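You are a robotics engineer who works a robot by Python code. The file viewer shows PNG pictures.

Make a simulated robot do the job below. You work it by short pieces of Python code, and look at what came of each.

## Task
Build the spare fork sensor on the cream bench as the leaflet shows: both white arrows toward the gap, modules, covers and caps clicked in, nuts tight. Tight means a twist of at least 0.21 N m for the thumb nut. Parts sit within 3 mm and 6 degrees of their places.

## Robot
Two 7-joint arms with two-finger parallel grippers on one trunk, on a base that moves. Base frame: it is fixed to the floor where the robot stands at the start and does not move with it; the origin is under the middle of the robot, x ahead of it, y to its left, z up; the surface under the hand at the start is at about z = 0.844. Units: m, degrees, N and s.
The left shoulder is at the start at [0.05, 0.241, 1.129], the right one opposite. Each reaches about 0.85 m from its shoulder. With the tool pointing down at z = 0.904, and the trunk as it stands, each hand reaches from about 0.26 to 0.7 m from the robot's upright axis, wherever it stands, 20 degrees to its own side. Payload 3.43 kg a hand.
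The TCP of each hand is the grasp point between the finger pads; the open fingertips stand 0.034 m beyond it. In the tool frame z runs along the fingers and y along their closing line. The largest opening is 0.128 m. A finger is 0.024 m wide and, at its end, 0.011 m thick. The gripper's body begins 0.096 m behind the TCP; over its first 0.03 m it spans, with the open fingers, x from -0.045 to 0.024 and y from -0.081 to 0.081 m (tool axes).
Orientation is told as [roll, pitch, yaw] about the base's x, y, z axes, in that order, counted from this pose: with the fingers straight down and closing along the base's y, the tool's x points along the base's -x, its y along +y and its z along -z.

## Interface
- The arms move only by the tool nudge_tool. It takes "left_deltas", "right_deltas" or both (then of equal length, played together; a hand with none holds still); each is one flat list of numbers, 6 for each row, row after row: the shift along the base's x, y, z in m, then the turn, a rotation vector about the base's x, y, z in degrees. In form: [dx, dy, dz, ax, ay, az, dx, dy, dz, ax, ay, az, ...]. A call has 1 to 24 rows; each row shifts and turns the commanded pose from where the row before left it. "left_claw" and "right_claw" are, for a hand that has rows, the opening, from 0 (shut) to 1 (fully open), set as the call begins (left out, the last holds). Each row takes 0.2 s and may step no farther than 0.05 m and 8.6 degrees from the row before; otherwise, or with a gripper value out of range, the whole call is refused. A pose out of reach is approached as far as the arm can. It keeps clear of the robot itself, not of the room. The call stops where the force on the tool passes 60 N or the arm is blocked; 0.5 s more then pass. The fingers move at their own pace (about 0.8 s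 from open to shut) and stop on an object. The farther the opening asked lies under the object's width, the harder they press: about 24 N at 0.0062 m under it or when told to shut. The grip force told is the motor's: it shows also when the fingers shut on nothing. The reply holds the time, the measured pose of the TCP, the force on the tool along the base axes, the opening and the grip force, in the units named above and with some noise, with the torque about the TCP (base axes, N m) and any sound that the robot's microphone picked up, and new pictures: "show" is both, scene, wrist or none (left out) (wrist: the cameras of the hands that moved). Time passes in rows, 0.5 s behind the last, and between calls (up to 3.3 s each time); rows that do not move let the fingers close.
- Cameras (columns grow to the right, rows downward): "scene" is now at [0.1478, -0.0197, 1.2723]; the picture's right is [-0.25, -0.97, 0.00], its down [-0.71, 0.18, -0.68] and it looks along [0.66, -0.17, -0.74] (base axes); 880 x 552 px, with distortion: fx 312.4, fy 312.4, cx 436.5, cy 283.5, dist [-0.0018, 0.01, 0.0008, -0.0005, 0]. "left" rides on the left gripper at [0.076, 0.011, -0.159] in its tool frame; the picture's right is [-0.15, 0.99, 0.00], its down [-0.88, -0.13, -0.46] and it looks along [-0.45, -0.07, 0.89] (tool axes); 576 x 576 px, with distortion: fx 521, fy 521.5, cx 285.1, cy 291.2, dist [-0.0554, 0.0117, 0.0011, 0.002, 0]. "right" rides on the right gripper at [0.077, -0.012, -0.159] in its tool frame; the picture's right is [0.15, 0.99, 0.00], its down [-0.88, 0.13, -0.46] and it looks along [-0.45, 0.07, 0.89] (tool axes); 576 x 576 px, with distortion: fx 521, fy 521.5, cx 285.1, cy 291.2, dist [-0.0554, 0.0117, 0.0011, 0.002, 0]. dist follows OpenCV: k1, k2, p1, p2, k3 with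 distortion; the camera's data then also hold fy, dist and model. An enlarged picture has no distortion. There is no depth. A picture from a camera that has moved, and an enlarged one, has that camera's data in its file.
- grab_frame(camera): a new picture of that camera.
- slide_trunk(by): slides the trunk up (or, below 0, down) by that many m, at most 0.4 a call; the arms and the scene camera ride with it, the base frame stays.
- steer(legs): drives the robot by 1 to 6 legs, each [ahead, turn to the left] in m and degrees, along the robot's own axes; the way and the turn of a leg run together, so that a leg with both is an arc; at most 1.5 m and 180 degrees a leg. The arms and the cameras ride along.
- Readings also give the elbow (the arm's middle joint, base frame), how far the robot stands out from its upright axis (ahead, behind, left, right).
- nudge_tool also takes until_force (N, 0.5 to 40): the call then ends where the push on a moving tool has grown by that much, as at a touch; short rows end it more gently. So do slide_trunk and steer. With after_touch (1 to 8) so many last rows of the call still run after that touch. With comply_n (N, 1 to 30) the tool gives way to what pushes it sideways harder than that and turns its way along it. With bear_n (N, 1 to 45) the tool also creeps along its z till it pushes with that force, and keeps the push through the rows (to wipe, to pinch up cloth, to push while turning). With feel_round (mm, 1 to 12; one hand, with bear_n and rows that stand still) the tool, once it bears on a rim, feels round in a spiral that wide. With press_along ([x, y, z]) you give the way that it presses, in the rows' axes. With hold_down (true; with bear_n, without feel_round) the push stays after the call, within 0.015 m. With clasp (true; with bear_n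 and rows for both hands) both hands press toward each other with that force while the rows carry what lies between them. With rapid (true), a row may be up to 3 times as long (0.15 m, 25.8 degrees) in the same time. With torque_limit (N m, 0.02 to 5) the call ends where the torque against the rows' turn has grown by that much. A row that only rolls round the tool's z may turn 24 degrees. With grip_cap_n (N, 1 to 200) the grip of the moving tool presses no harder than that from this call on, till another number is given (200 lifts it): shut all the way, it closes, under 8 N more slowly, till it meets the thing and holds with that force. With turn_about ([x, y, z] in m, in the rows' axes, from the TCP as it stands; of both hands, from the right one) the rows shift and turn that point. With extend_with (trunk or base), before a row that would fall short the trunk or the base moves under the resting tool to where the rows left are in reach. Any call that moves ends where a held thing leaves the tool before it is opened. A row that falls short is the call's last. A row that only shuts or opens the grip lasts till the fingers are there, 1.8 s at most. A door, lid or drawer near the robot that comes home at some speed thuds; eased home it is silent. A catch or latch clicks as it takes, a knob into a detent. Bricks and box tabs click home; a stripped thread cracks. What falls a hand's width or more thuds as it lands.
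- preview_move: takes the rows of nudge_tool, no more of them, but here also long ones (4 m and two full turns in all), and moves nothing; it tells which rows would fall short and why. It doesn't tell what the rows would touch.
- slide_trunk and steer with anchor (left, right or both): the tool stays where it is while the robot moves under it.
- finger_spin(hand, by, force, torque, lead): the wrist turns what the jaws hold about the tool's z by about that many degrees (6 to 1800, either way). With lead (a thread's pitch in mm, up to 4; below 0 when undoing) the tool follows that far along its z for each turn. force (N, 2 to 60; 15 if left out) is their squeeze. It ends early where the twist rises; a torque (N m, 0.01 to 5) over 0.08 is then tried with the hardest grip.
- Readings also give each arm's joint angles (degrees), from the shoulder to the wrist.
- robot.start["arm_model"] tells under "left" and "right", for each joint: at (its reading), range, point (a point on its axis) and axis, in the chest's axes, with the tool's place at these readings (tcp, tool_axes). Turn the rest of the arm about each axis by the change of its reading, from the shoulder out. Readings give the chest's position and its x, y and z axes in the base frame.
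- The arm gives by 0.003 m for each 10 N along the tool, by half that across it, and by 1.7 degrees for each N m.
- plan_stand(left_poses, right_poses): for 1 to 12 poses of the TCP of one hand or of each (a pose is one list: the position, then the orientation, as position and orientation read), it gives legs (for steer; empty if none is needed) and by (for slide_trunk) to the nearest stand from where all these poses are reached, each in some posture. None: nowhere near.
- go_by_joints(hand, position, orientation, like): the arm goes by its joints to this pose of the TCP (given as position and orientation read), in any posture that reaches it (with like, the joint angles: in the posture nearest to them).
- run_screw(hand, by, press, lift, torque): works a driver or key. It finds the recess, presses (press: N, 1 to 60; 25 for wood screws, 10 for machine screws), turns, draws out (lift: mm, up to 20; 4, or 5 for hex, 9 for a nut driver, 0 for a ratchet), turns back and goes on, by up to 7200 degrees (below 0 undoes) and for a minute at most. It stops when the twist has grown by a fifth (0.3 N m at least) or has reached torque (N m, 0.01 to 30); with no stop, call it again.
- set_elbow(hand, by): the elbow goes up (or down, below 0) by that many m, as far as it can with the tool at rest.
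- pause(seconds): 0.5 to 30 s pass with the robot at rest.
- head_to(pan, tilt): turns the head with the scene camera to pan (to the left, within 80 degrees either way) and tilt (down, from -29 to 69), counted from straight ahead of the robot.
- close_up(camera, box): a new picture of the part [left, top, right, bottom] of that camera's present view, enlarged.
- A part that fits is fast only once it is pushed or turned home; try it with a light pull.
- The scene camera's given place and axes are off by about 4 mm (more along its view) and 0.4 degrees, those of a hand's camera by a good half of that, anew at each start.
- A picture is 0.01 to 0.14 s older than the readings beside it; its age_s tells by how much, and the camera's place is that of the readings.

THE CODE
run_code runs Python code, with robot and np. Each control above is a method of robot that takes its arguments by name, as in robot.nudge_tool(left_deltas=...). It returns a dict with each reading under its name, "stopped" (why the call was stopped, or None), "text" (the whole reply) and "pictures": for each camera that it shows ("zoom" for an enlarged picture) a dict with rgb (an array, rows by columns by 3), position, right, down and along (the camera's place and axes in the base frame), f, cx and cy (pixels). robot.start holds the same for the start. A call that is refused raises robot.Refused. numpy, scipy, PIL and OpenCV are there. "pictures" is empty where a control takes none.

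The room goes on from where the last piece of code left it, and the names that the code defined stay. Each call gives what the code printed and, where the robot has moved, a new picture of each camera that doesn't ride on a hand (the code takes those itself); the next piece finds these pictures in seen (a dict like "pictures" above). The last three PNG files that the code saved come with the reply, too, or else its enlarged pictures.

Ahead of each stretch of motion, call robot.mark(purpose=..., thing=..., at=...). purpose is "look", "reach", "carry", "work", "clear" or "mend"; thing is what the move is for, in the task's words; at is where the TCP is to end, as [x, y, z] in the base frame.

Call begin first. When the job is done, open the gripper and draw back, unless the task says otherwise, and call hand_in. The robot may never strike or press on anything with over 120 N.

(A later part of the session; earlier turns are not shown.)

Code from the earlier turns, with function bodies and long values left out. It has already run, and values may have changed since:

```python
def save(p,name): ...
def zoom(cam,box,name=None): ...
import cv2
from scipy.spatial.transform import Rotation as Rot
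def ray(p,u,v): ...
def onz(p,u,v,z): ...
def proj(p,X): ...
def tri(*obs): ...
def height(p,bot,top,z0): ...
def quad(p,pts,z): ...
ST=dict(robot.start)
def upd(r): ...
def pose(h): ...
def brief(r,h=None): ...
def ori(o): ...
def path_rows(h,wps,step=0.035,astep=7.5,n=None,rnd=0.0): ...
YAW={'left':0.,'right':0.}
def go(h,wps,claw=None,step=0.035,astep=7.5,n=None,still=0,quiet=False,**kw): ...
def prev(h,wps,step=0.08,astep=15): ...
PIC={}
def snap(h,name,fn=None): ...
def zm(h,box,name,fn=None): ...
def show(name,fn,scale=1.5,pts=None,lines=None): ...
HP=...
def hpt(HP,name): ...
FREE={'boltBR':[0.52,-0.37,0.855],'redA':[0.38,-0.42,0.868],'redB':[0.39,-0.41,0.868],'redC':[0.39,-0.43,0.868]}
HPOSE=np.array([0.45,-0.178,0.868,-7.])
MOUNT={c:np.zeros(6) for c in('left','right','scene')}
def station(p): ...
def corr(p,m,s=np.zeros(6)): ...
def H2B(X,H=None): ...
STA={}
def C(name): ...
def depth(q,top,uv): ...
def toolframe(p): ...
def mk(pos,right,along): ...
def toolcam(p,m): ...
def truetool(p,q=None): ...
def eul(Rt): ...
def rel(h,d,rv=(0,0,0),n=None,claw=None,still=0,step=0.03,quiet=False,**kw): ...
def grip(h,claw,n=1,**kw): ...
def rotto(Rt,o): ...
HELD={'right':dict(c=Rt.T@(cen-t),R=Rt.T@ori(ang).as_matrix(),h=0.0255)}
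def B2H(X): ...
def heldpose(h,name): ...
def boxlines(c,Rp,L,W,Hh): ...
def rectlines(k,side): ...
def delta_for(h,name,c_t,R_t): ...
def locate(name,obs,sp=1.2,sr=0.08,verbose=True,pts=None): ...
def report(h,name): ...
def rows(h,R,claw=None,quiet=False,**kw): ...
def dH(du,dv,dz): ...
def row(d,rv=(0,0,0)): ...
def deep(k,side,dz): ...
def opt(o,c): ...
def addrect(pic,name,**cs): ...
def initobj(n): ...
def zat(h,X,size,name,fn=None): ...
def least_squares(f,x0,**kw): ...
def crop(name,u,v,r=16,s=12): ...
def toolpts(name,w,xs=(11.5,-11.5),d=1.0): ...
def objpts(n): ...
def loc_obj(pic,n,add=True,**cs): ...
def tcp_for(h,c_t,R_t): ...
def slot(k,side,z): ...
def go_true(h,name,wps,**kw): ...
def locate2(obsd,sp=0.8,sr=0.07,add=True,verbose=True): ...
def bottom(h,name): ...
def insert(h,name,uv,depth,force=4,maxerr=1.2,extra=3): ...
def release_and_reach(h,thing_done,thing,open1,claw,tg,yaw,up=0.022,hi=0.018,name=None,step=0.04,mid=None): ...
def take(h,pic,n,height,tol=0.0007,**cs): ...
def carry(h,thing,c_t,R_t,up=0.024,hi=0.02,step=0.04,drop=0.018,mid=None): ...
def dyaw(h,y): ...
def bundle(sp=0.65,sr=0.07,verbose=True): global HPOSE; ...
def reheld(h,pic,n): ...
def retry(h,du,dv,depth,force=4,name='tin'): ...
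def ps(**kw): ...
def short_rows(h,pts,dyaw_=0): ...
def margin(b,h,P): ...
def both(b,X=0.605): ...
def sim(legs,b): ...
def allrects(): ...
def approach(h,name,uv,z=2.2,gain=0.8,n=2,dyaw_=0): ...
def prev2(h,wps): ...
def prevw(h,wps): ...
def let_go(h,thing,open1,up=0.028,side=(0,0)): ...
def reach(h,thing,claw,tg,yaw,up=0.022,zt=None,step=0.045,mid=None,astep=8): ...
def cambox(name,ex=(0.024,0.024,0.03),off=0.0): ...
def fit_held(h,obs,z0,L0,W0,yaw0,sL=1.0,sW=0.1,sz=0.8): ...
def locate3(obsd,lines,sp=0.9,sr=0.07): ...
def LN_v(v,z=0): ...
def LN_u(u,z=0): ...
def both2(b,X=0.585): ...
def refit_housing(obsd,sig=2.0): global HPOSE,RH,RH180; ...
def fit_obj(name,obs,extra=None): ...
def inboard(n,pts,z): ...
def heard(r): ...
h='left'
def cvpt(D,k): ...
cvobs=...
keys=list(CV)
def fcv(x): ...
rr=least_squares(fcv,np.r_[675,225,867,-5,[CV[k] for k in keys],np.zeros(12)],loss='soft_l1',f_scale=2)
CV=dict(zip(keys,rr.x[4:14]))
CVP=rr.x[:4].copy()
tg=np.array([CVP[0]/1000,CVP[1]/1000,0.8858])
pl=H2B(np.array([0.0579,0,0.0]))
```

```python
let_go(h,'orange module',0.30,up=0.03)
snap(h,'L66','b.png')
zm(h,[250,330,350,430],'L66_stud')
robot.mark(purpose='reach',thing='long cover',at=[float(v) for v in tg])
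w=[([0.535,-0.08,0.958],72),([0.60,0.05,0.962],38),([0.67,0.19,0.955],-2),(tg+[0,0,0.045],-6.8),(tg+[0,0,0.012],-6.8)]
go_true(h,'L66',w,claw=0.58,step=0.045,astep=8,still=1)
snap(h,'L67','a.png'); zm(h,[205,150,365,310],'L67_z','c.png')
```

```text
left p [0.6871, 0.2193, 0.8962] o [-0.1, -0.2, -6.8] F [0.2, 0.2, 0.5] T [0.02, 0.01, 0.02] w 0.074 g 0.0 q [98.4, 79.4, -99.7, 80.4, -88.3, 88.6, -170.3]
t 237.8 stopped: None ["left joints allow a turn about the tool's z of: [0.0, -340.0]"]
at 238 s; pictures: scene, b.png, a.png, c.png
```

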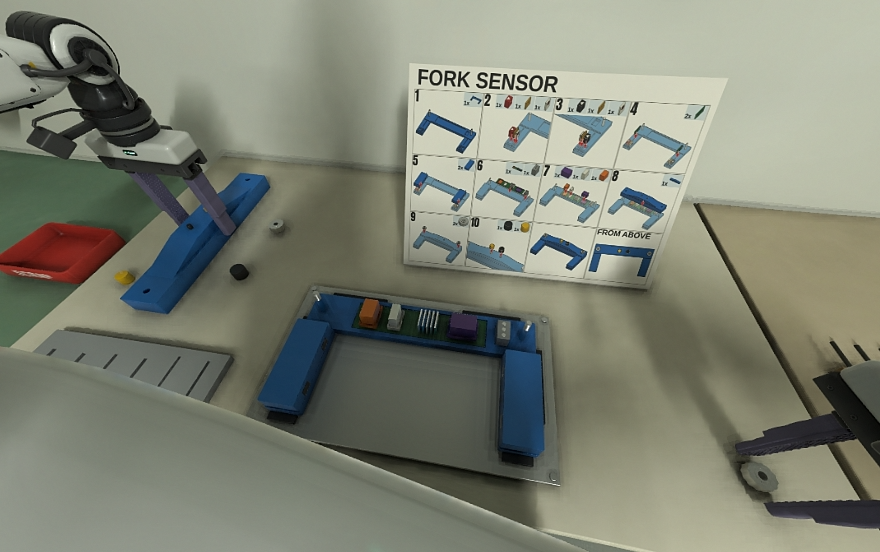

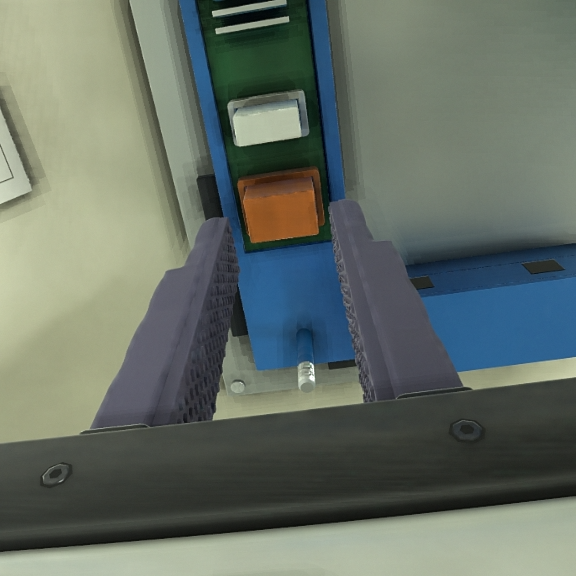

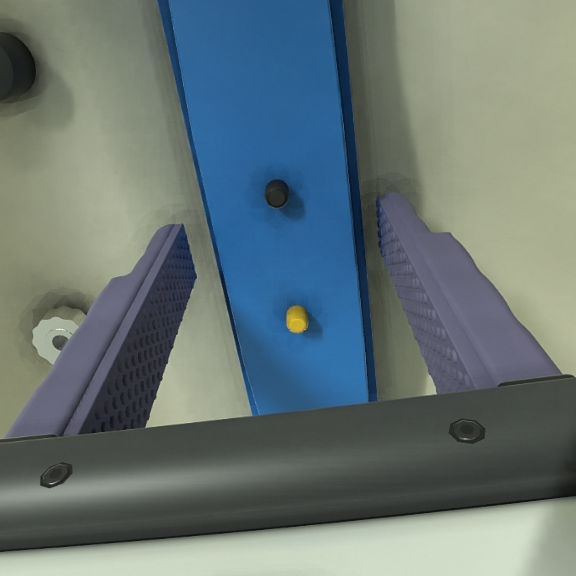

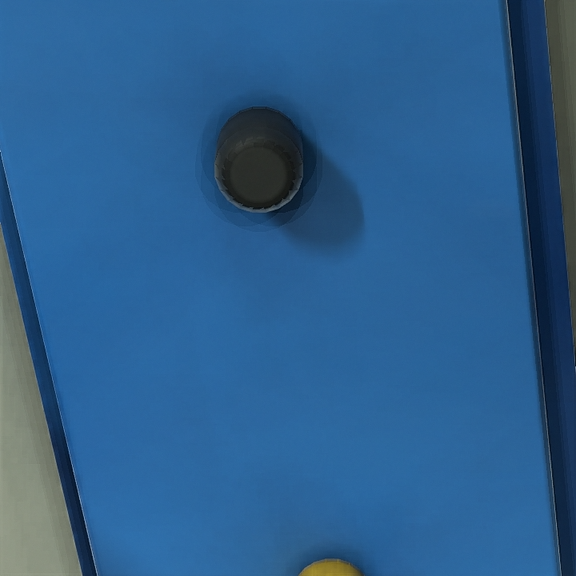

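```python
zat('scene',H2B(np.array([0.0579,0.1492,0.025])),40,'S47_sL','a.png')
zat('scene',H2B(np.array([0.0579,-0.1492,0.025])),40,'S47_sR','b.png')
zat('scene',H2B(np.array([0.058,0,0])),150,'S47_board','c.png')
zm(h,[246,270,346,370],'L67_y')
```

```text
at 238 s; pictures: a.png, b.png, c.png
```

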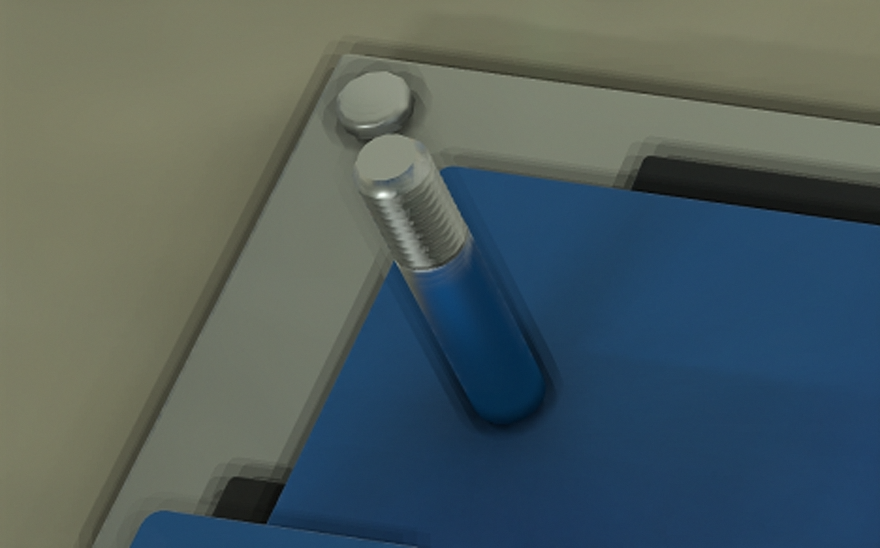

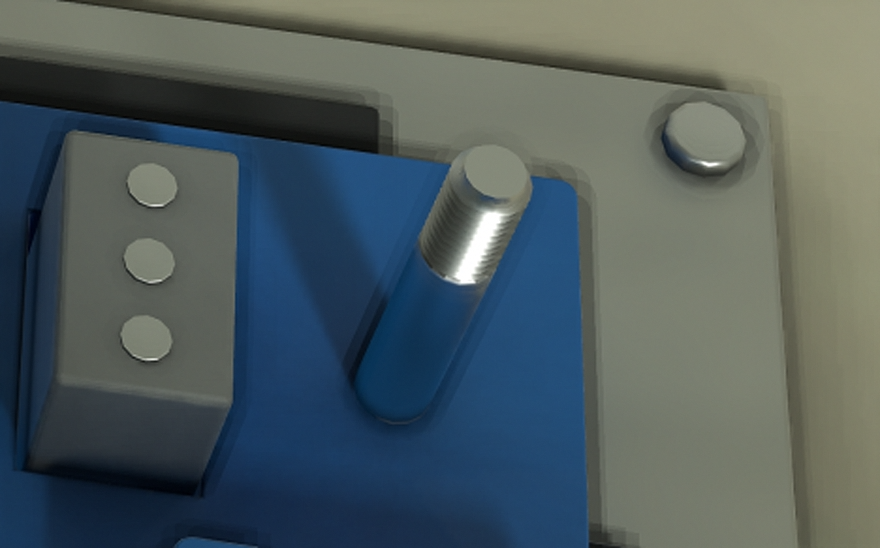

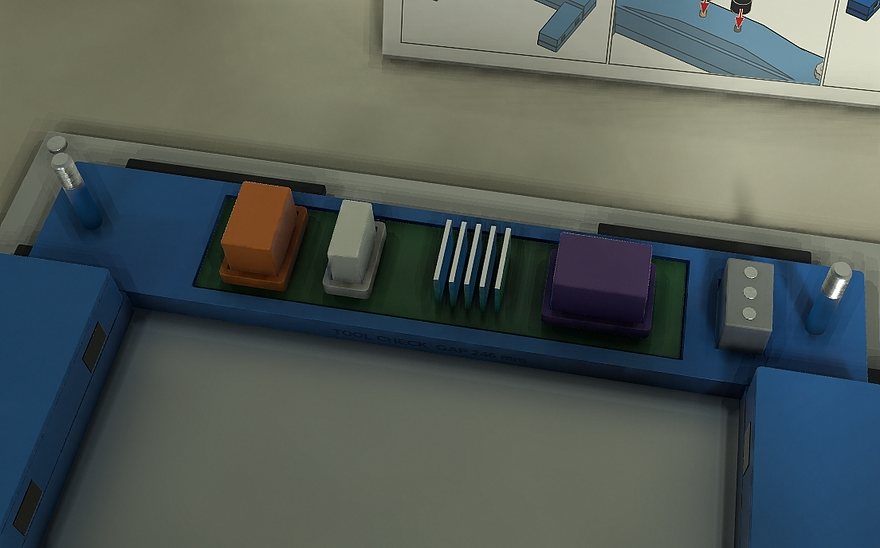

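```python
from scipy.ndimage import map_coordinates, gaussian_filter
def blueness(p):
    im=p['rgb'].astype(float); return gaussian_filter((im[...,2]-im[...,0])/(im.sum(2)+30),0.7)
def edge_pts(n,X0,X1,N=12,w=8,sign=None,img=None):
    p=C(n); B=blueness(p) if img is None else img; out=[]
    T=np.linspace(0,1,N)[:,None]; U=proj(p,X0*(1-T)+X1*T); d=U[-1]-U[0]; d/=np.linalg.norm(d); nr=np.array([-d[1],d[0]])
    s=np.arange(-w,w+.01,0.25)
    for u in U:
        if u.min()<w+1 or u[0]>B.shape[1]-w-2 or u[1]>B.shape[0]-w-2: continue
        q=u+s[:,None]*nr; v=map_coordinates(B,[q[:,1],q[:,0]],order=1); g=np.abs(np.gradient(v))
        i=g.argmax(); lo,hi=max(i-4,0),i+5; out.append(u+nr*(g[lo:hi]**2@s[lo:hi])/(g[lo:hi]**2).sum())
    return np.array(out)
def cvX(P,k): 
    return P[:3]/1000+ori(P[3]).apply(cvpt(CV,k) if isinstance(k,str) else np.array(k)/1000)
def fit_cover(P0,pts,edges,sz=0.7):
    # edges: list of (pic, side, points)
    def f(x):
        r=[(proj(C(n),cvX(x,k))[0]-uv)/(C(n)['f']/1500+0.5) for n,k,uv in pts]
        for n,s,U in edges:
            for u in U:
                X=onz(C(n),*u,x[2]/1000); b=ori(x[3]).inv().apply(X*1000-x[:3])[1]
                r.append([(b-s*(CV['Wc']+x[4]))/0.3])
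        r.append([(x[2]-P0[2])/sz,x[4]/0.3]); return np.concatenate(r)
    r=least_squares(f,np.r_[P0,0],loss='soft_l1',f_scale=1.5); print(r.x.round(2),r.fun.round(1)); return r.x[:4]
show('L67_y','a.png',1)
E=[('L67',s,edge_pts('L67',cvX(CVP,[-80,s*CV['Wc'],0]),cvX(CVP,[-25,s*CV['Wc'],0]),w=9)) for s in (1,-1)]
show(C('L67'),'b.png',1.6,lines=[(cvX(CVP,'top.n.'+s),cvX(CVP,'top.f.'+s)) for s in 'lr'],pts=np.array([onz(C('L67'),*u,CVP[2]/1000) for e in E for u in e[2]]+[cvX(CVP,'post.n'),cvX(CVP,'post.f')]))
```

```text
at 238 s; pictures: a.png, b.png
```

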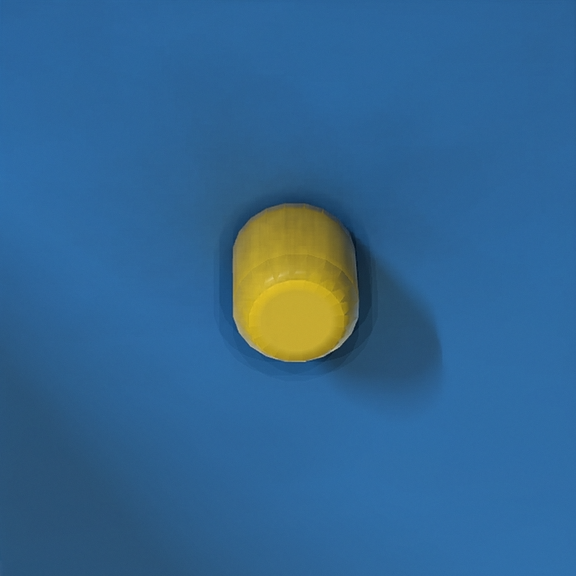

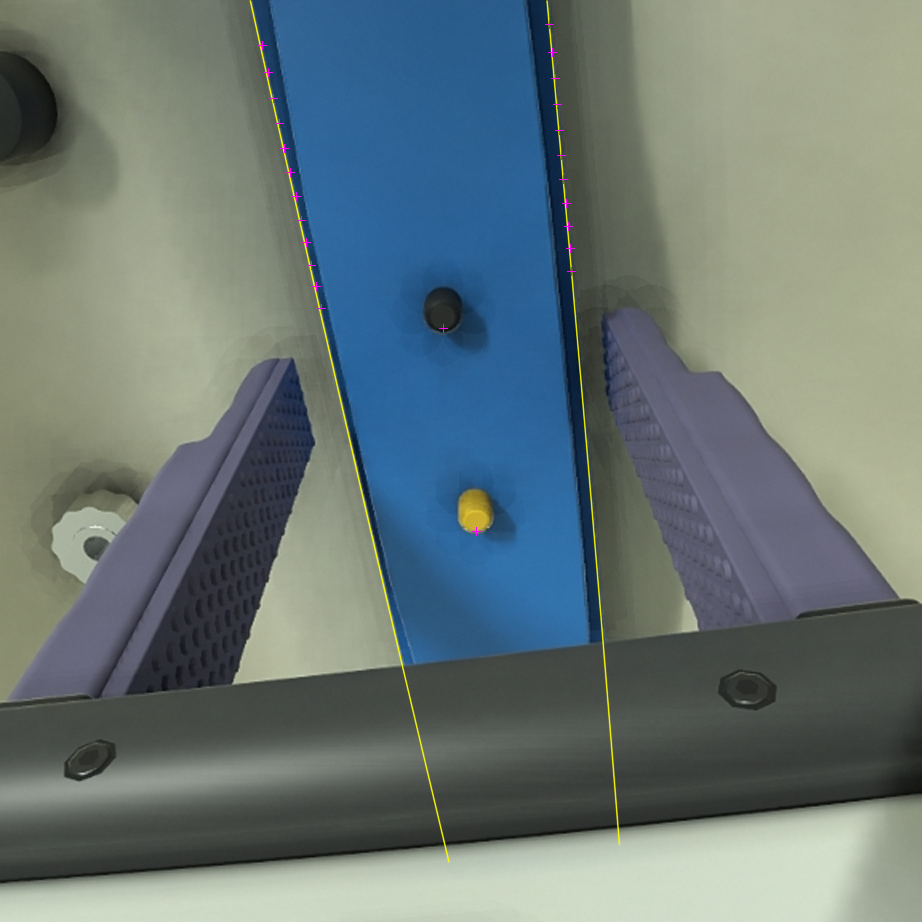

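```python
P1=fit_cover(CVP,[('L67_z','post.n',(259,174)),('L67_y','post.f',(297,320))],E)
t,Rt=truetool(PIC['L67']); c=Rt.T@(P1[:3]/1000-t); print(t,eul(Rt).round(2),(c*1000).round(2))
d=Rt@np.array([c[0],c[1],c[2]-0.016]); print(d)
robot.mark(purpose='reach',thing='long cover',at=[float(v) for v in t+d])
rel(h,d,n=2,still=1,claw=0.52)
grip(h,0)
snap(h,'L68','a.png'); zm(h,[226,140,326,240],'L68_k','b.png'); zm(h,[246,280,346,380],'L68_y','c.png')
```

```text
[682.61 219.96 869.3   -6.63  -0.07] [-0.5 -0.4 -0.   0.5  0.2  0.1  0.2  0.1 -0.2 -0.1 -0.2  0.1 -0.1 -0.2 -0.4  0.1  0.1 -0.1  0.  -0.2 -0.1 -0.  -0.1  0.2 -0.  -0.1 -0.  -0.7 -0.2]
[0.6846 0.2177 0.8959] [ 0.1  -0.18 -6.77] [ 2.34  1.95 26.62]
[-0.0021  0.0022 -0.0106]
left p [0.6839, 0.2219, 0.887] o [0.0, -0.2, -6.8] F [-0.3, -0.4, -0.4] T [0.02, 0.04, 0.02] w 0.067 g 0.0 q [97.2, 80.1, -100.0, 80.9, -88.4, 87.1, -170.6]
t 238.6 stopped: None ["left joints allow a turn about the tool's z of: [0.0, -340.0]"]
left p [0.6839, 0.2216, 0.8871] o [-0.1, -0.2, -6.8] F [-0.6, -0.6, 0.1] T [0.05, -0.05, -0.06] w 0.0574 g 23.9 q [97.2, 80.1, -100.0, 80.9, -88.4, 87.1, -170.5]
t 239.8 stopped: None ["left joints allow a turn about the tool's z of: [0.0, -340.0]"]
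at 240 s; pictures: scene, a.png, b.png, c.png
```

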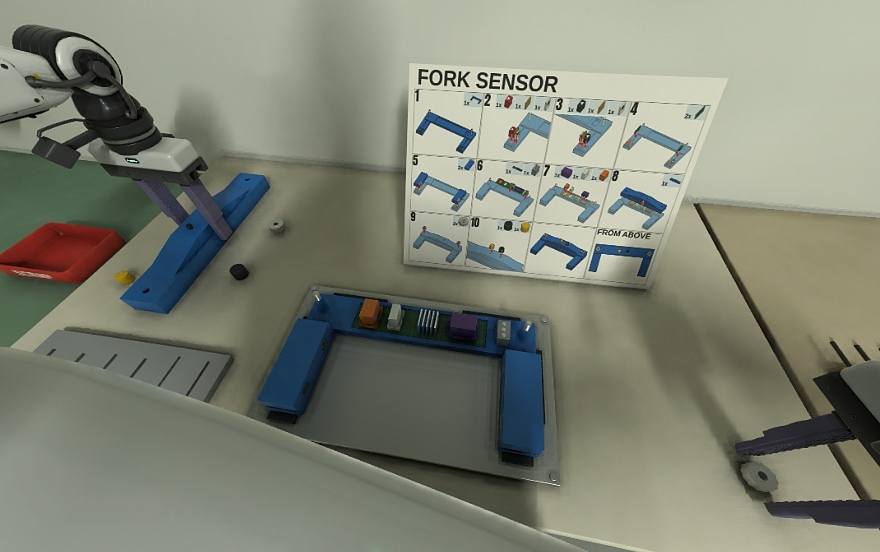

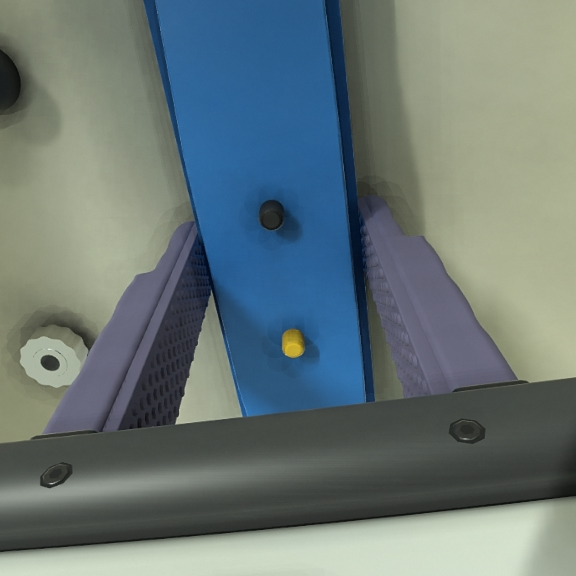

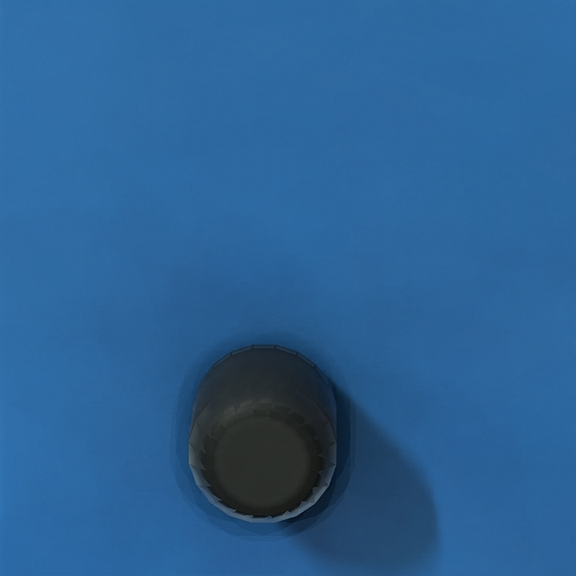

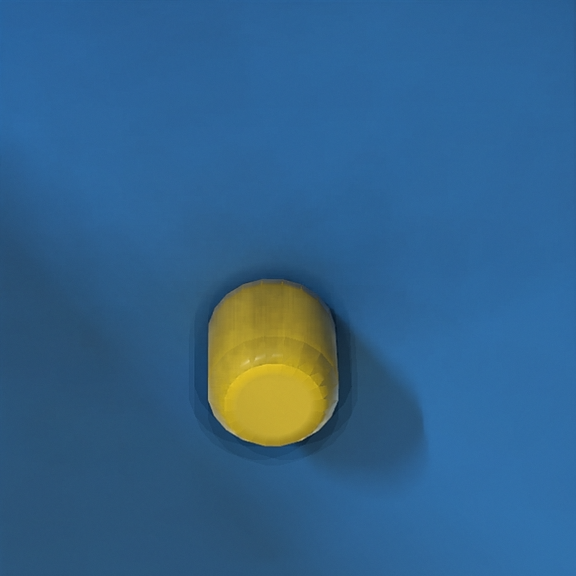

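```python
E=[('L68',s,edge_pts('L68',cvX(P1,[-80,s*CV['Wc'],0]),cvX(P1,[-25,s*CV['Wc'],0]),w=9)) for s in (1,-1)]
P2=fit_cover(np.r_[P1[:2],869.8,P1[3]],[('L68_k','post.n',(262,465)),('L68_y','post.f',(272,405))],E)
t,Rt=truetool(PIC['L68']); c=Rt.T@(P2[:3]/1000-t); print(t,eul(Rt).round(2),(c*1000).round(2))
HELD[h]=dict(c=c,R=Rt.T@ori(P2[3]).as_matrix(),h=CV['Hc']/1000)
zm(h,[0,305,100,405],'L68_nut','a.png')
# studs in the scene camera
for n,k,uv in (('S47_sL','stud.L.t',(385,158)),('S47_sR','stud.R.t',(496,172))):
    print(n,proj(C(n),H2B(hpt(HP,k))),uv)
show('L66_stud','b.png',1)
```

```text
[683.82 220.61 869.69  -6.8    0.09] [-0.2 -0.1  0.2  0.2  0.2 -0.1 -0.1 -0.3 -0.1  0.3  0.2 -0.2  0.1  0.  -0.   0.  -0.1 -0.1 -0.2 -0.  -0.2  0.   0.2  0.2 -0.2  0.   0.1 -0.2  0.3]
[0.6821 0.2211 0.887 ] [ 0.08 -0.11 -6.8 ] [-1.73 -0.26 17.35]
S47_sL [[377.6297 160.9444]] (385, 158)
S47_sR [[485.6107 178.1074]] (496, 172)
at 240 s; pictures: a.png, b.png
```

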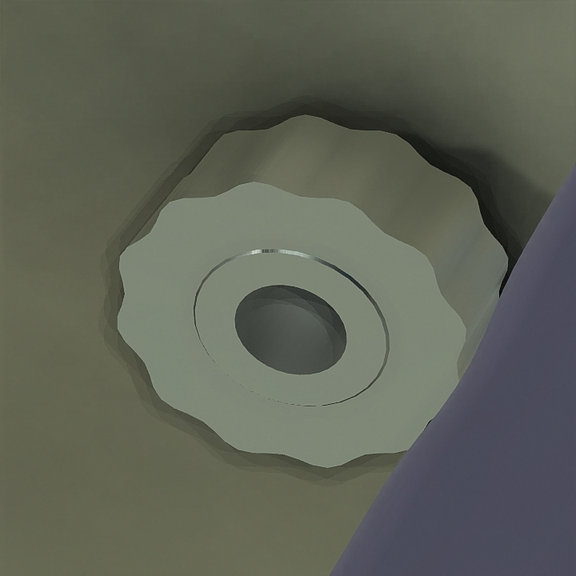

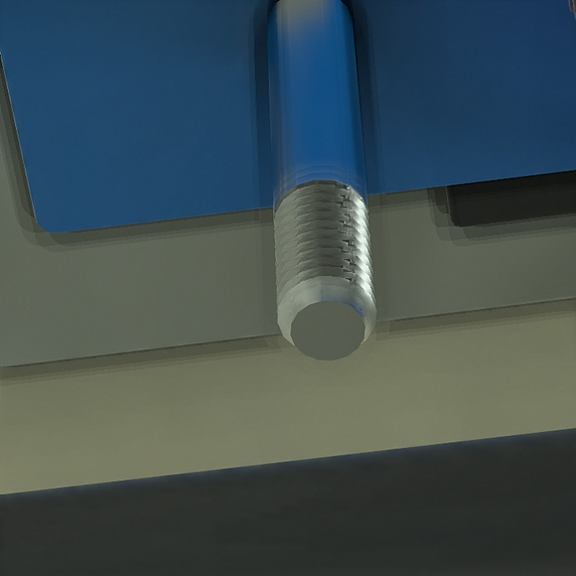

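```python
ct=H2B(np.array([0.0579,0,0.0303+0.049])); Rt_=ori(HPOSE[3]+90).as_matrix()
tg,e=tcp_for(h,ct,Rt_); print(tg,e)
snap(h,'_tmp'); p0=pose(h)[0]
robot.mark(purpose='carry',thing='long cover',at=[float(v) for v in tg-[0,0,0.049]])
w=[(p0+[0,0,0.03],[0,0,-6]),([0.675,0.195,0.955],[0,0,0]),([0.60,0.03,0.975],[0,0,40]),(tg+[0.01,0.025,0.018],[e[0],e[1],e[2]-5]),(tg+[0,0,0.008],list(e)),(tg,list(e))]
print(prevw(h,w))
go_true(h,'_tmp',w,still=2,step=0.036,astep=7)
snap(h,'L69','a.png')
zat('scene',H2B(np.array([0.0579,0.1492,0.05])),60,'S48_L','b.png')
zat('scene',H2B(np.array([0.0579,-0.1492,0.05])),60,'S48_R','c.png')
```

```text
[ 0.4992 -0.1908  0.9582] [ 0.0783 -0.1136 83.0266]
every row is in reach
left p [0.501, -0.1883, 0.9555] o [-0.4, 0.0, 82.9] F [-0.4, 0.0, -1.9] T [-0.04, 0.01, 0.02] w 0.0574 g 23.8 q [108.3, 36.4, -97.7, 120.4, -75.9, 85.6, 1.0]
t 243.9 stopped: None ["left joints allow a turn about the tool's z of: [170.0, -200.0]"]
at 244 s; pictures: scene, a.png, b.png, c.png
```

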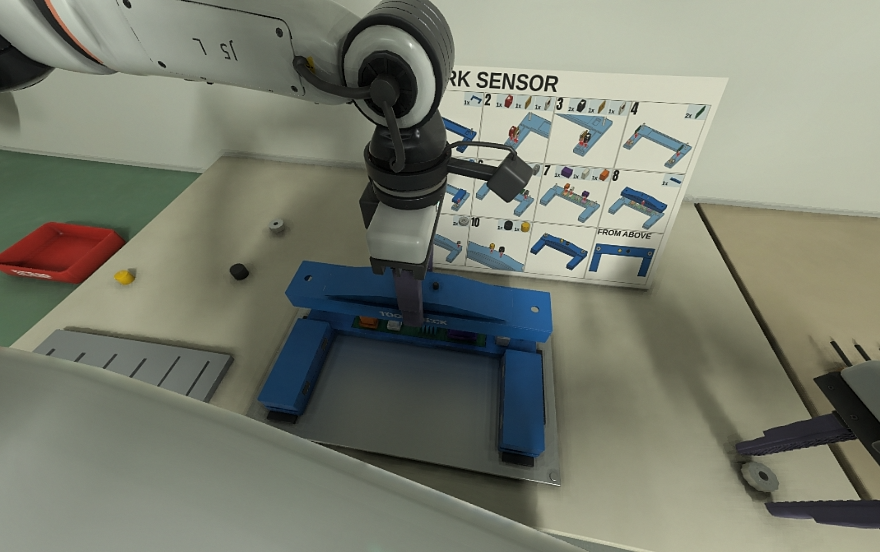

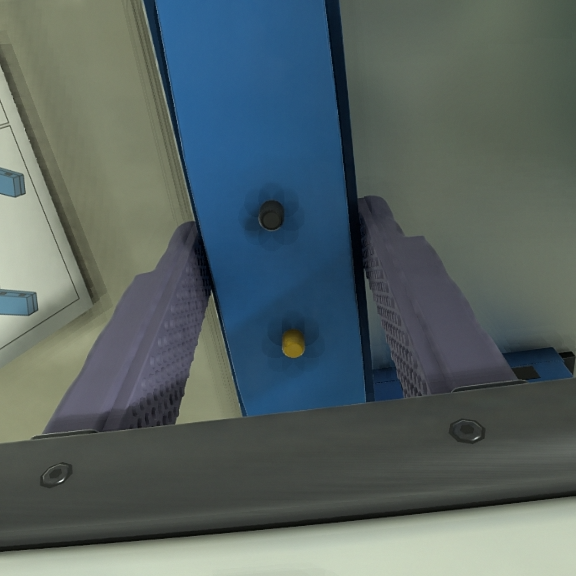

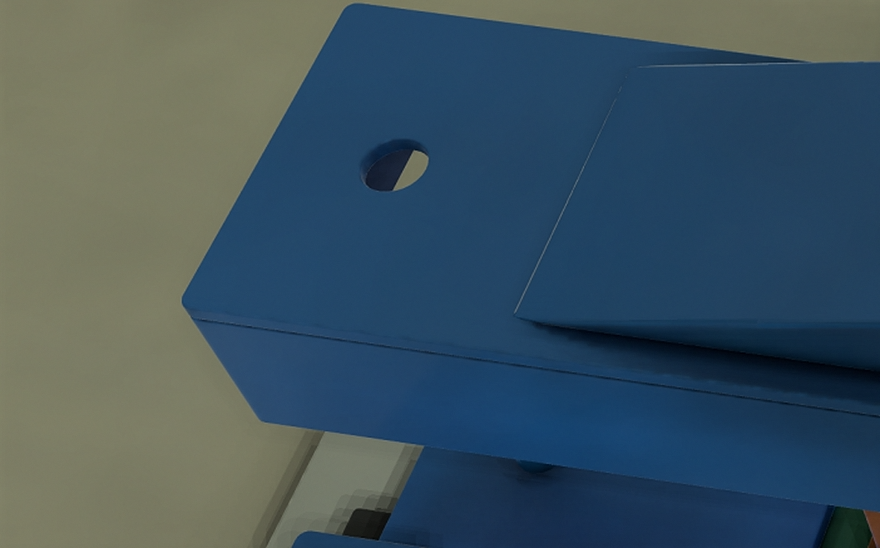

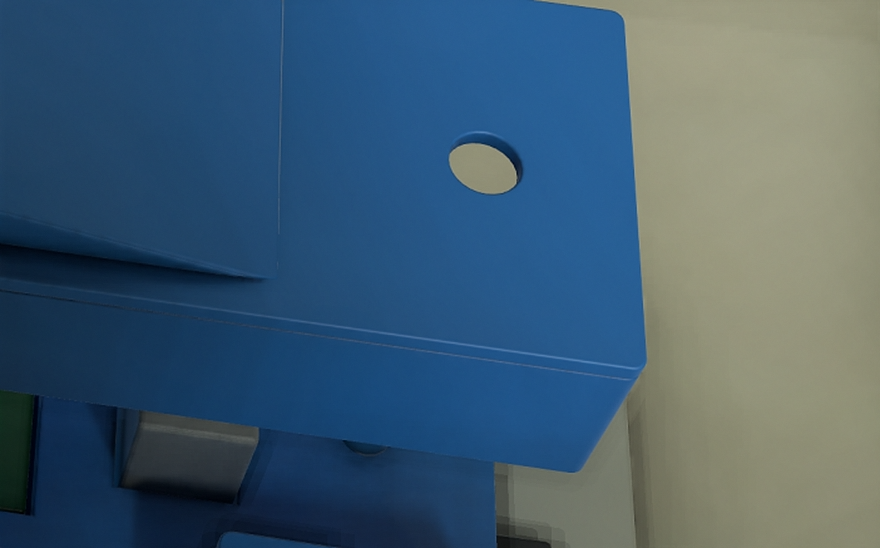

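```python
locate2({'S47_sL':{'stud.L.t':(385,158),'boltBL':(375,98)},'S47_sR':{'stud.R.t':(496,172),'boltBR':(706,132)}},sp=2,sr=0.15,add=False)
# the studs' tops as this scene station sees them
STUD={s:onz(C(n),*uv,HPOSE[2]+0.0448) for s,n,uv in (('L','S47_sL',(385,158)),('R','S47_sR',(496,172)))}
print({s:(B2H(v)*1000).round(2) for s,v in STUD.items()}, np.linalg.norm(STUD['L']-STUD['R']))
def match(ref,cur,X,half=28,rng=22):
    # where does the static point X (seen in ref) lie in cur?
    a,b=C(ref),C(cur); u0=proj(b,X)[0]
    g=np.mgrid[-half:half+1,-half:half+1]; U=np.c_[g[1].ravel()+round(u0[0]),g[0].ravel()+round(u0[1])]
    src=np.float32([[0,0],[2*half,0],[0,2*half],[2*half,2*half]]); dst=np.float32([proj(a,onz(b,round(u0[0])-half+s[0],round(u0[1])-half+s[1],X[2]))[0] for s in src])
    T=cv2.warpPerspective(a['rgb'],cv2.getPerspectiveTransform(src,dst),(2*half+1,2*half+1),flags=cv2.WARP_INVERSE_MAP|cv2.INTER_LINEAR)
    x0,y0=int(round(u0[0]))-half-rng,int(round(u0[1]))-half-rng
    I=cv2.copyMakeBorder(b['rgb'],100,100,100,100,cv2.BORDER_REPLICATE)[y0+100:y0+100+2*(half+rng)+1,x0+100:x0+100+2*(half+rng)+1]
    S=cv2.matchTemplate(I,T,cv2.TM_CCOEFF_NORMED); j,i=np.unravel_index(S.argmax(),S.shape)
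    def sub(v,k): return 0 if k in(0,len(v)-1) else 0.5*(v[k-1]-v[k+1])/(v[k-1]-2*v[k]+v[k+1])
    return u0+np.array([i+sub(S[j],i)-rng,j+sub(S[:,i],j)-rng]),S.max()
zt=HPOSE[2]
FREE['s1']=onz(C('S47_sL'),150,512,zt+0.0207); FREE['s2']=onz(C('S47_sL'),235,480,zt-0.005); FREE['s3']=onz(C('S47_sR'),180,537,zt+0.0207); FREE['s4']=onz(C('S47_sR'),30,468,zt); FREE['s5']=onz(C('S47_sR'),200,490,zt)
O={}
for k,ref,cur in (('s1','S47_sL','S48_L'),('s2','S47_sL','S48_L'),('s3','S47_sR','S48_R'),('s4','S47_sR','S48_R'),('s5','S47_sR','S48_R')):
    uv,sc=match(ref,cur,FREE[k],half=12,rng=25); print(k,uv.round(1),round(sc,2),proj(C(cur),FREE[k])[0].round(1)); O.setdefault(cur,{})[k]=uv
for n in ('S47_sL','S48_L'): print(n,PIC[n]['position'],station(PIC[n]))
```

```text
station [-0.91  1.28 -0.19 -0.03 -0.05 -0.04] res px [ 2.1 -0.6 -2.6  0.5 -2.2  0.8  2.6 -0.7]
{'L': array([ 57.76, 149.4 ,  44.8 ]), 'R': array([  58.  , -149.43,   44.8 ])} 0.2988284378345983
s1 [301.1 531.7] 0.95 [294.9 533.5]
s2 [357.5 510.8] 0.97 [352.3 511.9]
s3 [242.7 513.8] 0.28 [217.7 534. ]
s4 [123.2 485.2] 0.97 [117.8 487.5]
s5 [236.7 500.2] 0.95 [231.4 502.3]
S47_sL [ 0.2674 -0.2191  1.2673] ('scene', np.float64(0.2674), np.float64(-0.2191), np.float64(1.2673))
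S48_L [ 0.2675 -0.2188  1.2667] ('scene', np.float64(0.2675), np.float64(-0.2188), np.float64(1.2667))
at 244 s; pictures: none, as the robot has not moved
```

```python
S0=STA[station(PIC['S47_sL'])].copy()
def scene_station(O,sp=0.6,sr=0.05):
    D=[(PIC[n],np.array([FREE[k] for k in o]),np.array(list(o.values()),float)) for n,o in O.items()]
    f=lambda s:np.r_[np.concatenate([((proj(corr(p,MOUNT['scene'],s),X)-U)/0.6).ravel() for p,X,U in D]),(s-S0)/np.r_[sp,sp,sp,sr,sr,sr]]
    r=least_squares(f,S0,loss='soft_l1'); print('scene station',r.x.round(2),(r.fun[:-6]*0.6).round(1))
    for n in O: STA[station(PIC[n])]=r.x
O['S48_R'].pop('s3',None); scene_station(O)
def cover6(obs,hp,sig=(1,1,1,.15,.15,.15)):
    c,Rp,t,Rt=heldpose('left',hp)
    def f(x):
        R=Rot.from_rotvec(x[3:],degrees=True).as_matrix()@Rp
        return np.r_[np.concatenate([(proj(C(n),c+x[:3]/1000+R@cvpt(CV,k))[0]-uv)/(0.8 if k[0]=='h' else 2) for n,o in obs.items() for k,uv in o.items()]),x/np.array(sig)]
    r=least_squares(f,np.zeros(6),loss='soft_l1',f_scale=1.5); x=r.x; R=Rot.from_rotvec(x[3:],degrees=True).as_matrix()@Rp
    print('corr',x.round(2),'res',r.fun[:-6].round(1))
    out={}
    for k,s in (('hole.f','L'),('hole.n','R')):
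        a=(B2H(c+Rp@cvpt(CV,k))-B2H(STUD[s]))*1000; b=(B2H(c+x[:3]/1000+R@cvpt(CV,k))-B2H(STUD[s]))*1000; out[s]=b
        print(s,'hole minus stud tip: hand',a.round(2),'fit',b.round(2))
    print('rot in H',Rot.from_matrix(ori(HPOSE[3]+90).inv().as_matrix()@R).as_euler('xyz',degrees=True).round(2))
    return out
obs={'S48_L':{'hole.f':(394,164.5),'top.f.r':(349,2),'top.f.l':(179,305),'bot.f.l':(260,422),'rb.f.l':(515,315),'rb.f.r':(631,68)},
     'S48_R':{'hole.n':(486,162),'top.n.r':(624,12),'top.n.l':(647,369),'bot.n.l':(577,473),'rb.n.l':(275,279)}}
o=cover6(obs,'L69')
zm(h,[226,140,326,240],'L69_k','a.png'); zm(h,[246,280,346,380],'L69_y','b.png')
```

```text
scene station [-0.84  1.29 -0.17 -0.04 -0.06 -0.04] [-0.2  0.1  0.2 -0.1  0.   0.1 -0.  -0.2]
corr [-0.43 -0.19  0.07 -0.07 -0.03  0.02] res [ 0.2 -0.4 -0.1 -0.2  0.  -0.1 -1.2 -0.1  0.1  1.4  1.   0.1 -0.2 -0.  -0.9 -0.4 -0.5 -0.2  1.9  0.5  0.2  0.1]
L hole minus stud tip: hand [ 1.58  0.61 31.29] fit [ 1.12  0.37 31.2 ]
R hole minus stud tip: hand [ 0.75  1.18 32.45] fit [ 0.39  0.94 32.69]
rot in H [-0.46  0.29 -0.09]
at 244 s; pictures: a.png, b.png
```

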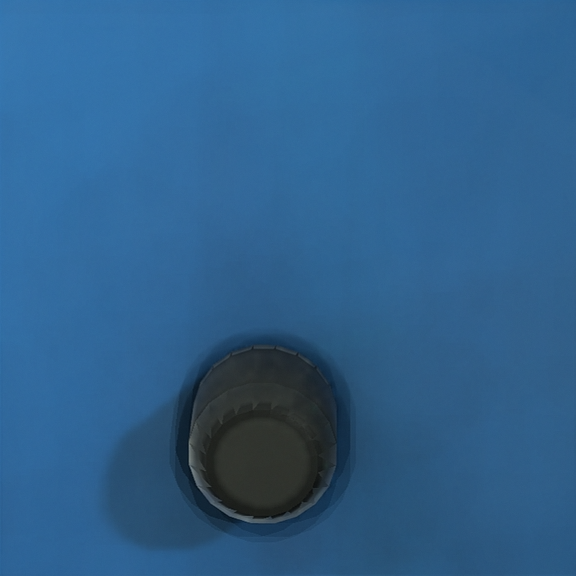

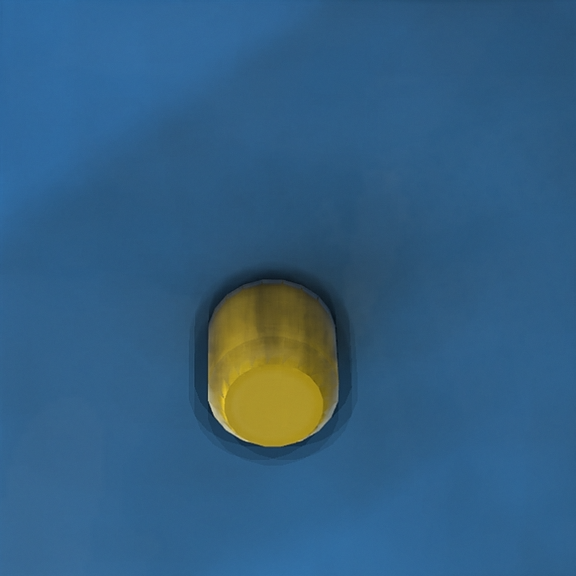

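```python
robot.mark(purpose='carry',thing='long cover',at=[float(v) for v in pose(h)[0]-[0,0,0.047]])
rv=ori(HPOSE[3]).apply([0.29,0.40,0.14])
r=rows(h,[row(dH(-0.75,-0.65,-4),rv)]+[row(dH(0,0,-5))]*4+[row(dH(0,0,-1.5)),row([0,0,0])],until_force=4); YAW[h]+=0.14
snap(h,'L70','a.png')
zat('scene',H2B(np.array([0.0579,0.1492,0.035])),60,'S49_L','b.png')
zat('scene',H2B(np.array([0.0579,-0.1492,0.035])),60,'S49_R','c.png')
```

```text
left p [0.5013, -0.1904, 0.9315] o [0.3, -0.4, 82.8] F [0.3, 0.3, -0.4] T [0.01, 0.01, -0.02] w 0.0574 g 23.8 q [105.6, 35.7, -99.5, 120.4, -78.9, 83.8, 1.5]
t 245.6 stopped: None ["left joints allow a turn about the tool's z of: [170.0, -190.0]"]
at 246 s; pictures: scene, a.png, b.png, c.png
```

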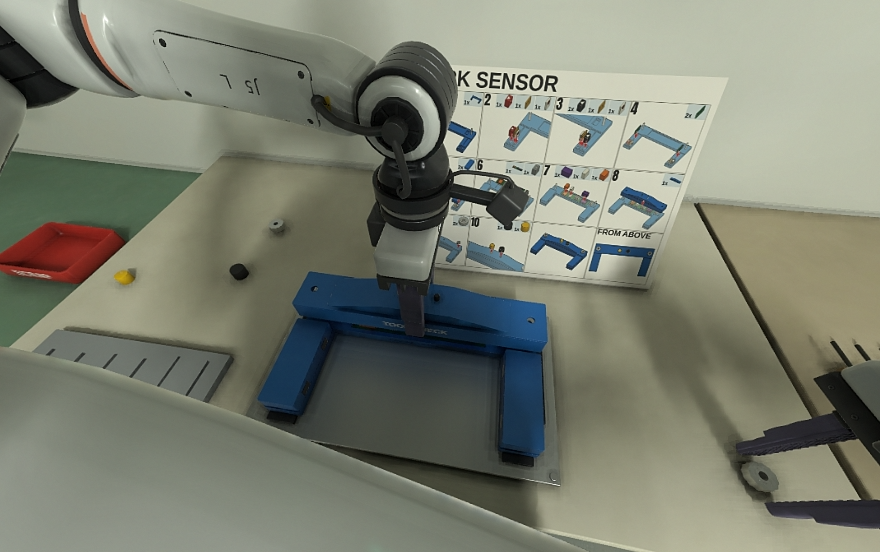

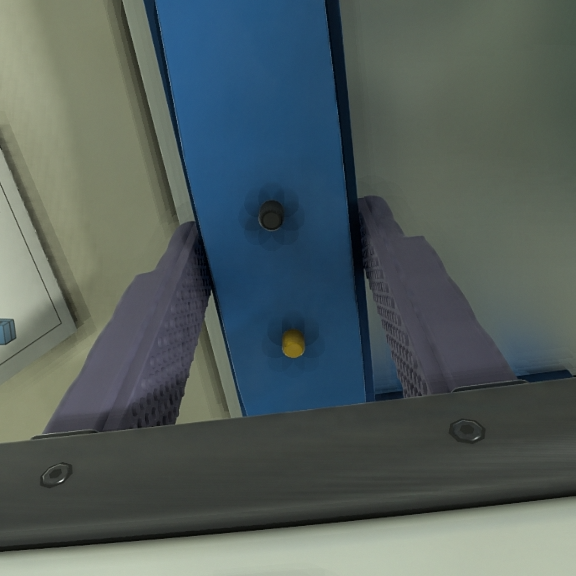

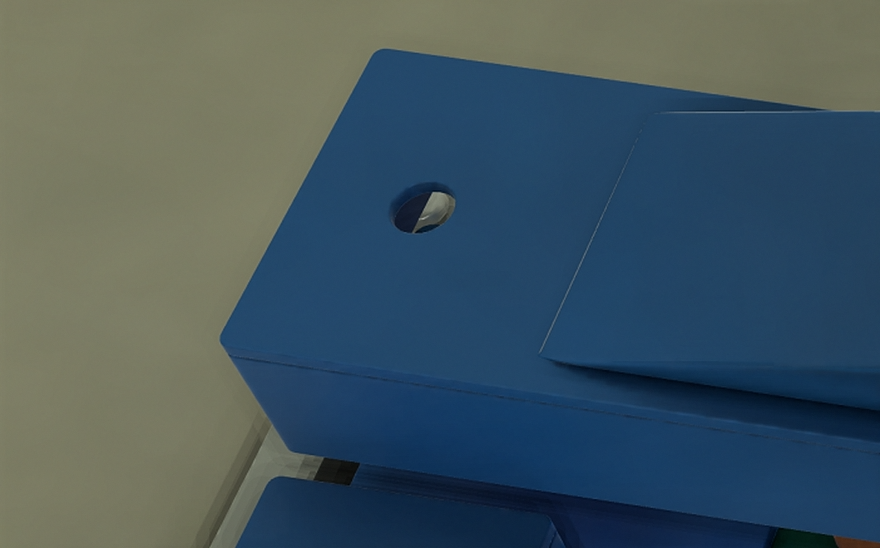

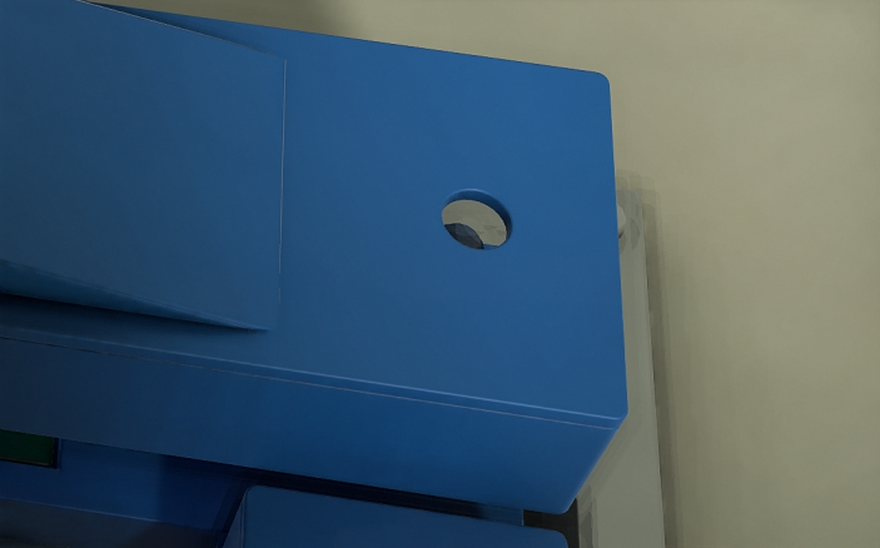

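```python
STA[station(PIC['S49_L'])]=STA[station(PIC['S48_L'])].copy()
print(PIC['S49_L']['position'])
O={}
for k,ref,cur in (('s1','S48_L','S49_L'),('s3','S48_R','S49_R')):
    uv,sc=match(ref,cur,FREE[k],half=10,rng=8); print(k,uv.round(1),round(sc,2),proj(C(cur),FREE[k])[0].round(1))
obs={'S49_L':{'hole.f':(422,207.5),'top.f.r':(376,47),'top.f.l':(217,344),'bot.f.l':(290,452),'rb.f.l':(540,354),'rb.f.r':(652,113)},
     'S49_R':{'hole.n':(477,219.5),'top.n.r':(608,73),'top.n.l':(628,419),'bot.n.l':(566,514),'rb.n.l':(277,331),'rb.n.r':(286,60)}}
o=cover6(obs,'L70')
zat('scene',STUD['R']+[0,0,0.006],16,'S49_Rz'); show(C('S49_Rz'),'a.png',1,pts=np.array([STUD['R']]))
zat('scene',STUD['L']+[0,0,0.006],16,'S49_Lz'); show(C('S49_Lz'),'b.png',1,pts=np.array([STUD['L']]))
```

```text
[ 0.2675 -0.2191  1.2666]
s1 [272.4 476.7] 0.98 [271.9 476.8]
s3 [249.  485.1] 0.95 [249.3 485.2]
corr [-0.81  0.62  0.19  0.06 -0.06 -0.09] res [ 0.5 -0.5  0.5  0.1  0.1 -0.3 -1.7  0.2  0.3  2.  -0.4  0.8  0.3 -0.7 -0.3  0.3 -0.2  0.1  0.2  0.9  0.1  0.1 -1.  -0.3]
L hole minus stud tip: hand [ 1.25 -1.85  7.8 ] fit [ 0.6  -1.33  8.18]
R hole minus stud tip: hand [ 0.94 -1.29  6.94] fit [-0.18 -0.77  6.94]
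rot in H [ 0.17 -0.24 -0.11]
at 246 s; pictures: a.png, b.png
```

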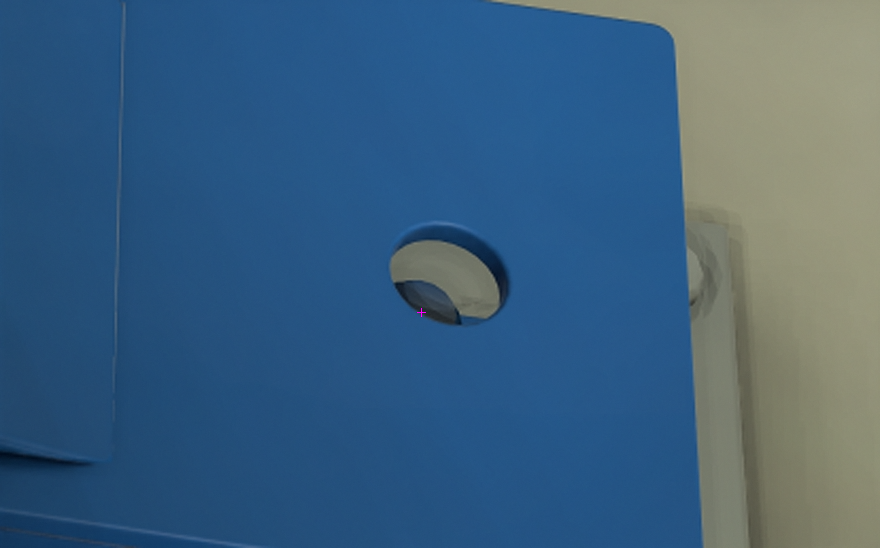

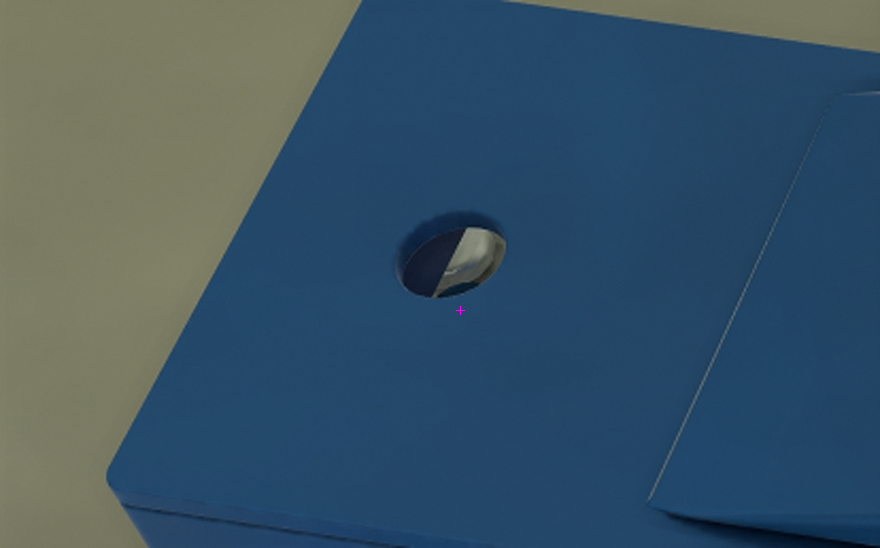

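```python
robot.mark(purpose='carry',thing='long cover',at=[float(v) for v in pose(h)[0]-[0,0,0.022]])
p0=toolframe(PIC['L70'])[0]
rv=ori(HPOSE[3]).apply([-0.18,-0.1,0.15])
r=rows(h,[row(dH(-0.25,0.95,-1.5),rv),row(dH(0,0,-1))]+[row(dH(0,0,-2.5))]*11,until_force=7); YAW[h]+=0.15
print(heard(r))
p=snap(h,'L71','a.png'); print(((toolframe(p)[0]-p0)*1000).round(2))
zat('scene',H2B(np.array([0.0579,0.1492,0.025])),60,'S50_L','b.png')
zat('scene',H2B(np.array([0.0579,-0.1492,0.025])),60,'S50_R','c.png')
```

```text
left p [0.5003, -0.1901, 0.9083] o [0.0, -0.3, 83.2] F [0.4, 0.0, -0.1] T [-0.01, 0.0, -0.02] w 0.0574 g 24.5 q [103.2, 35.7, -101.2, 121.1, -82.6, 81.9, 2.7]
t 248.8 stopped: stopped in row 13 (left hand): the force on the tool changed by as much as was asked; the commanded pose now lies on the row's line, as far along as the tool got ["left joints allow a turn about the tool's z of: [170.0, -170.0]", "stopped in row 13 (left hand): the force on the tool changed by as much as was asked; the commanded pose now lies on the row's line, as far along as the tool got"]
[]
[ -0.56   2.27 -24.26]
at 249 s; pictures: scene, a.png, b.png, c.png
```

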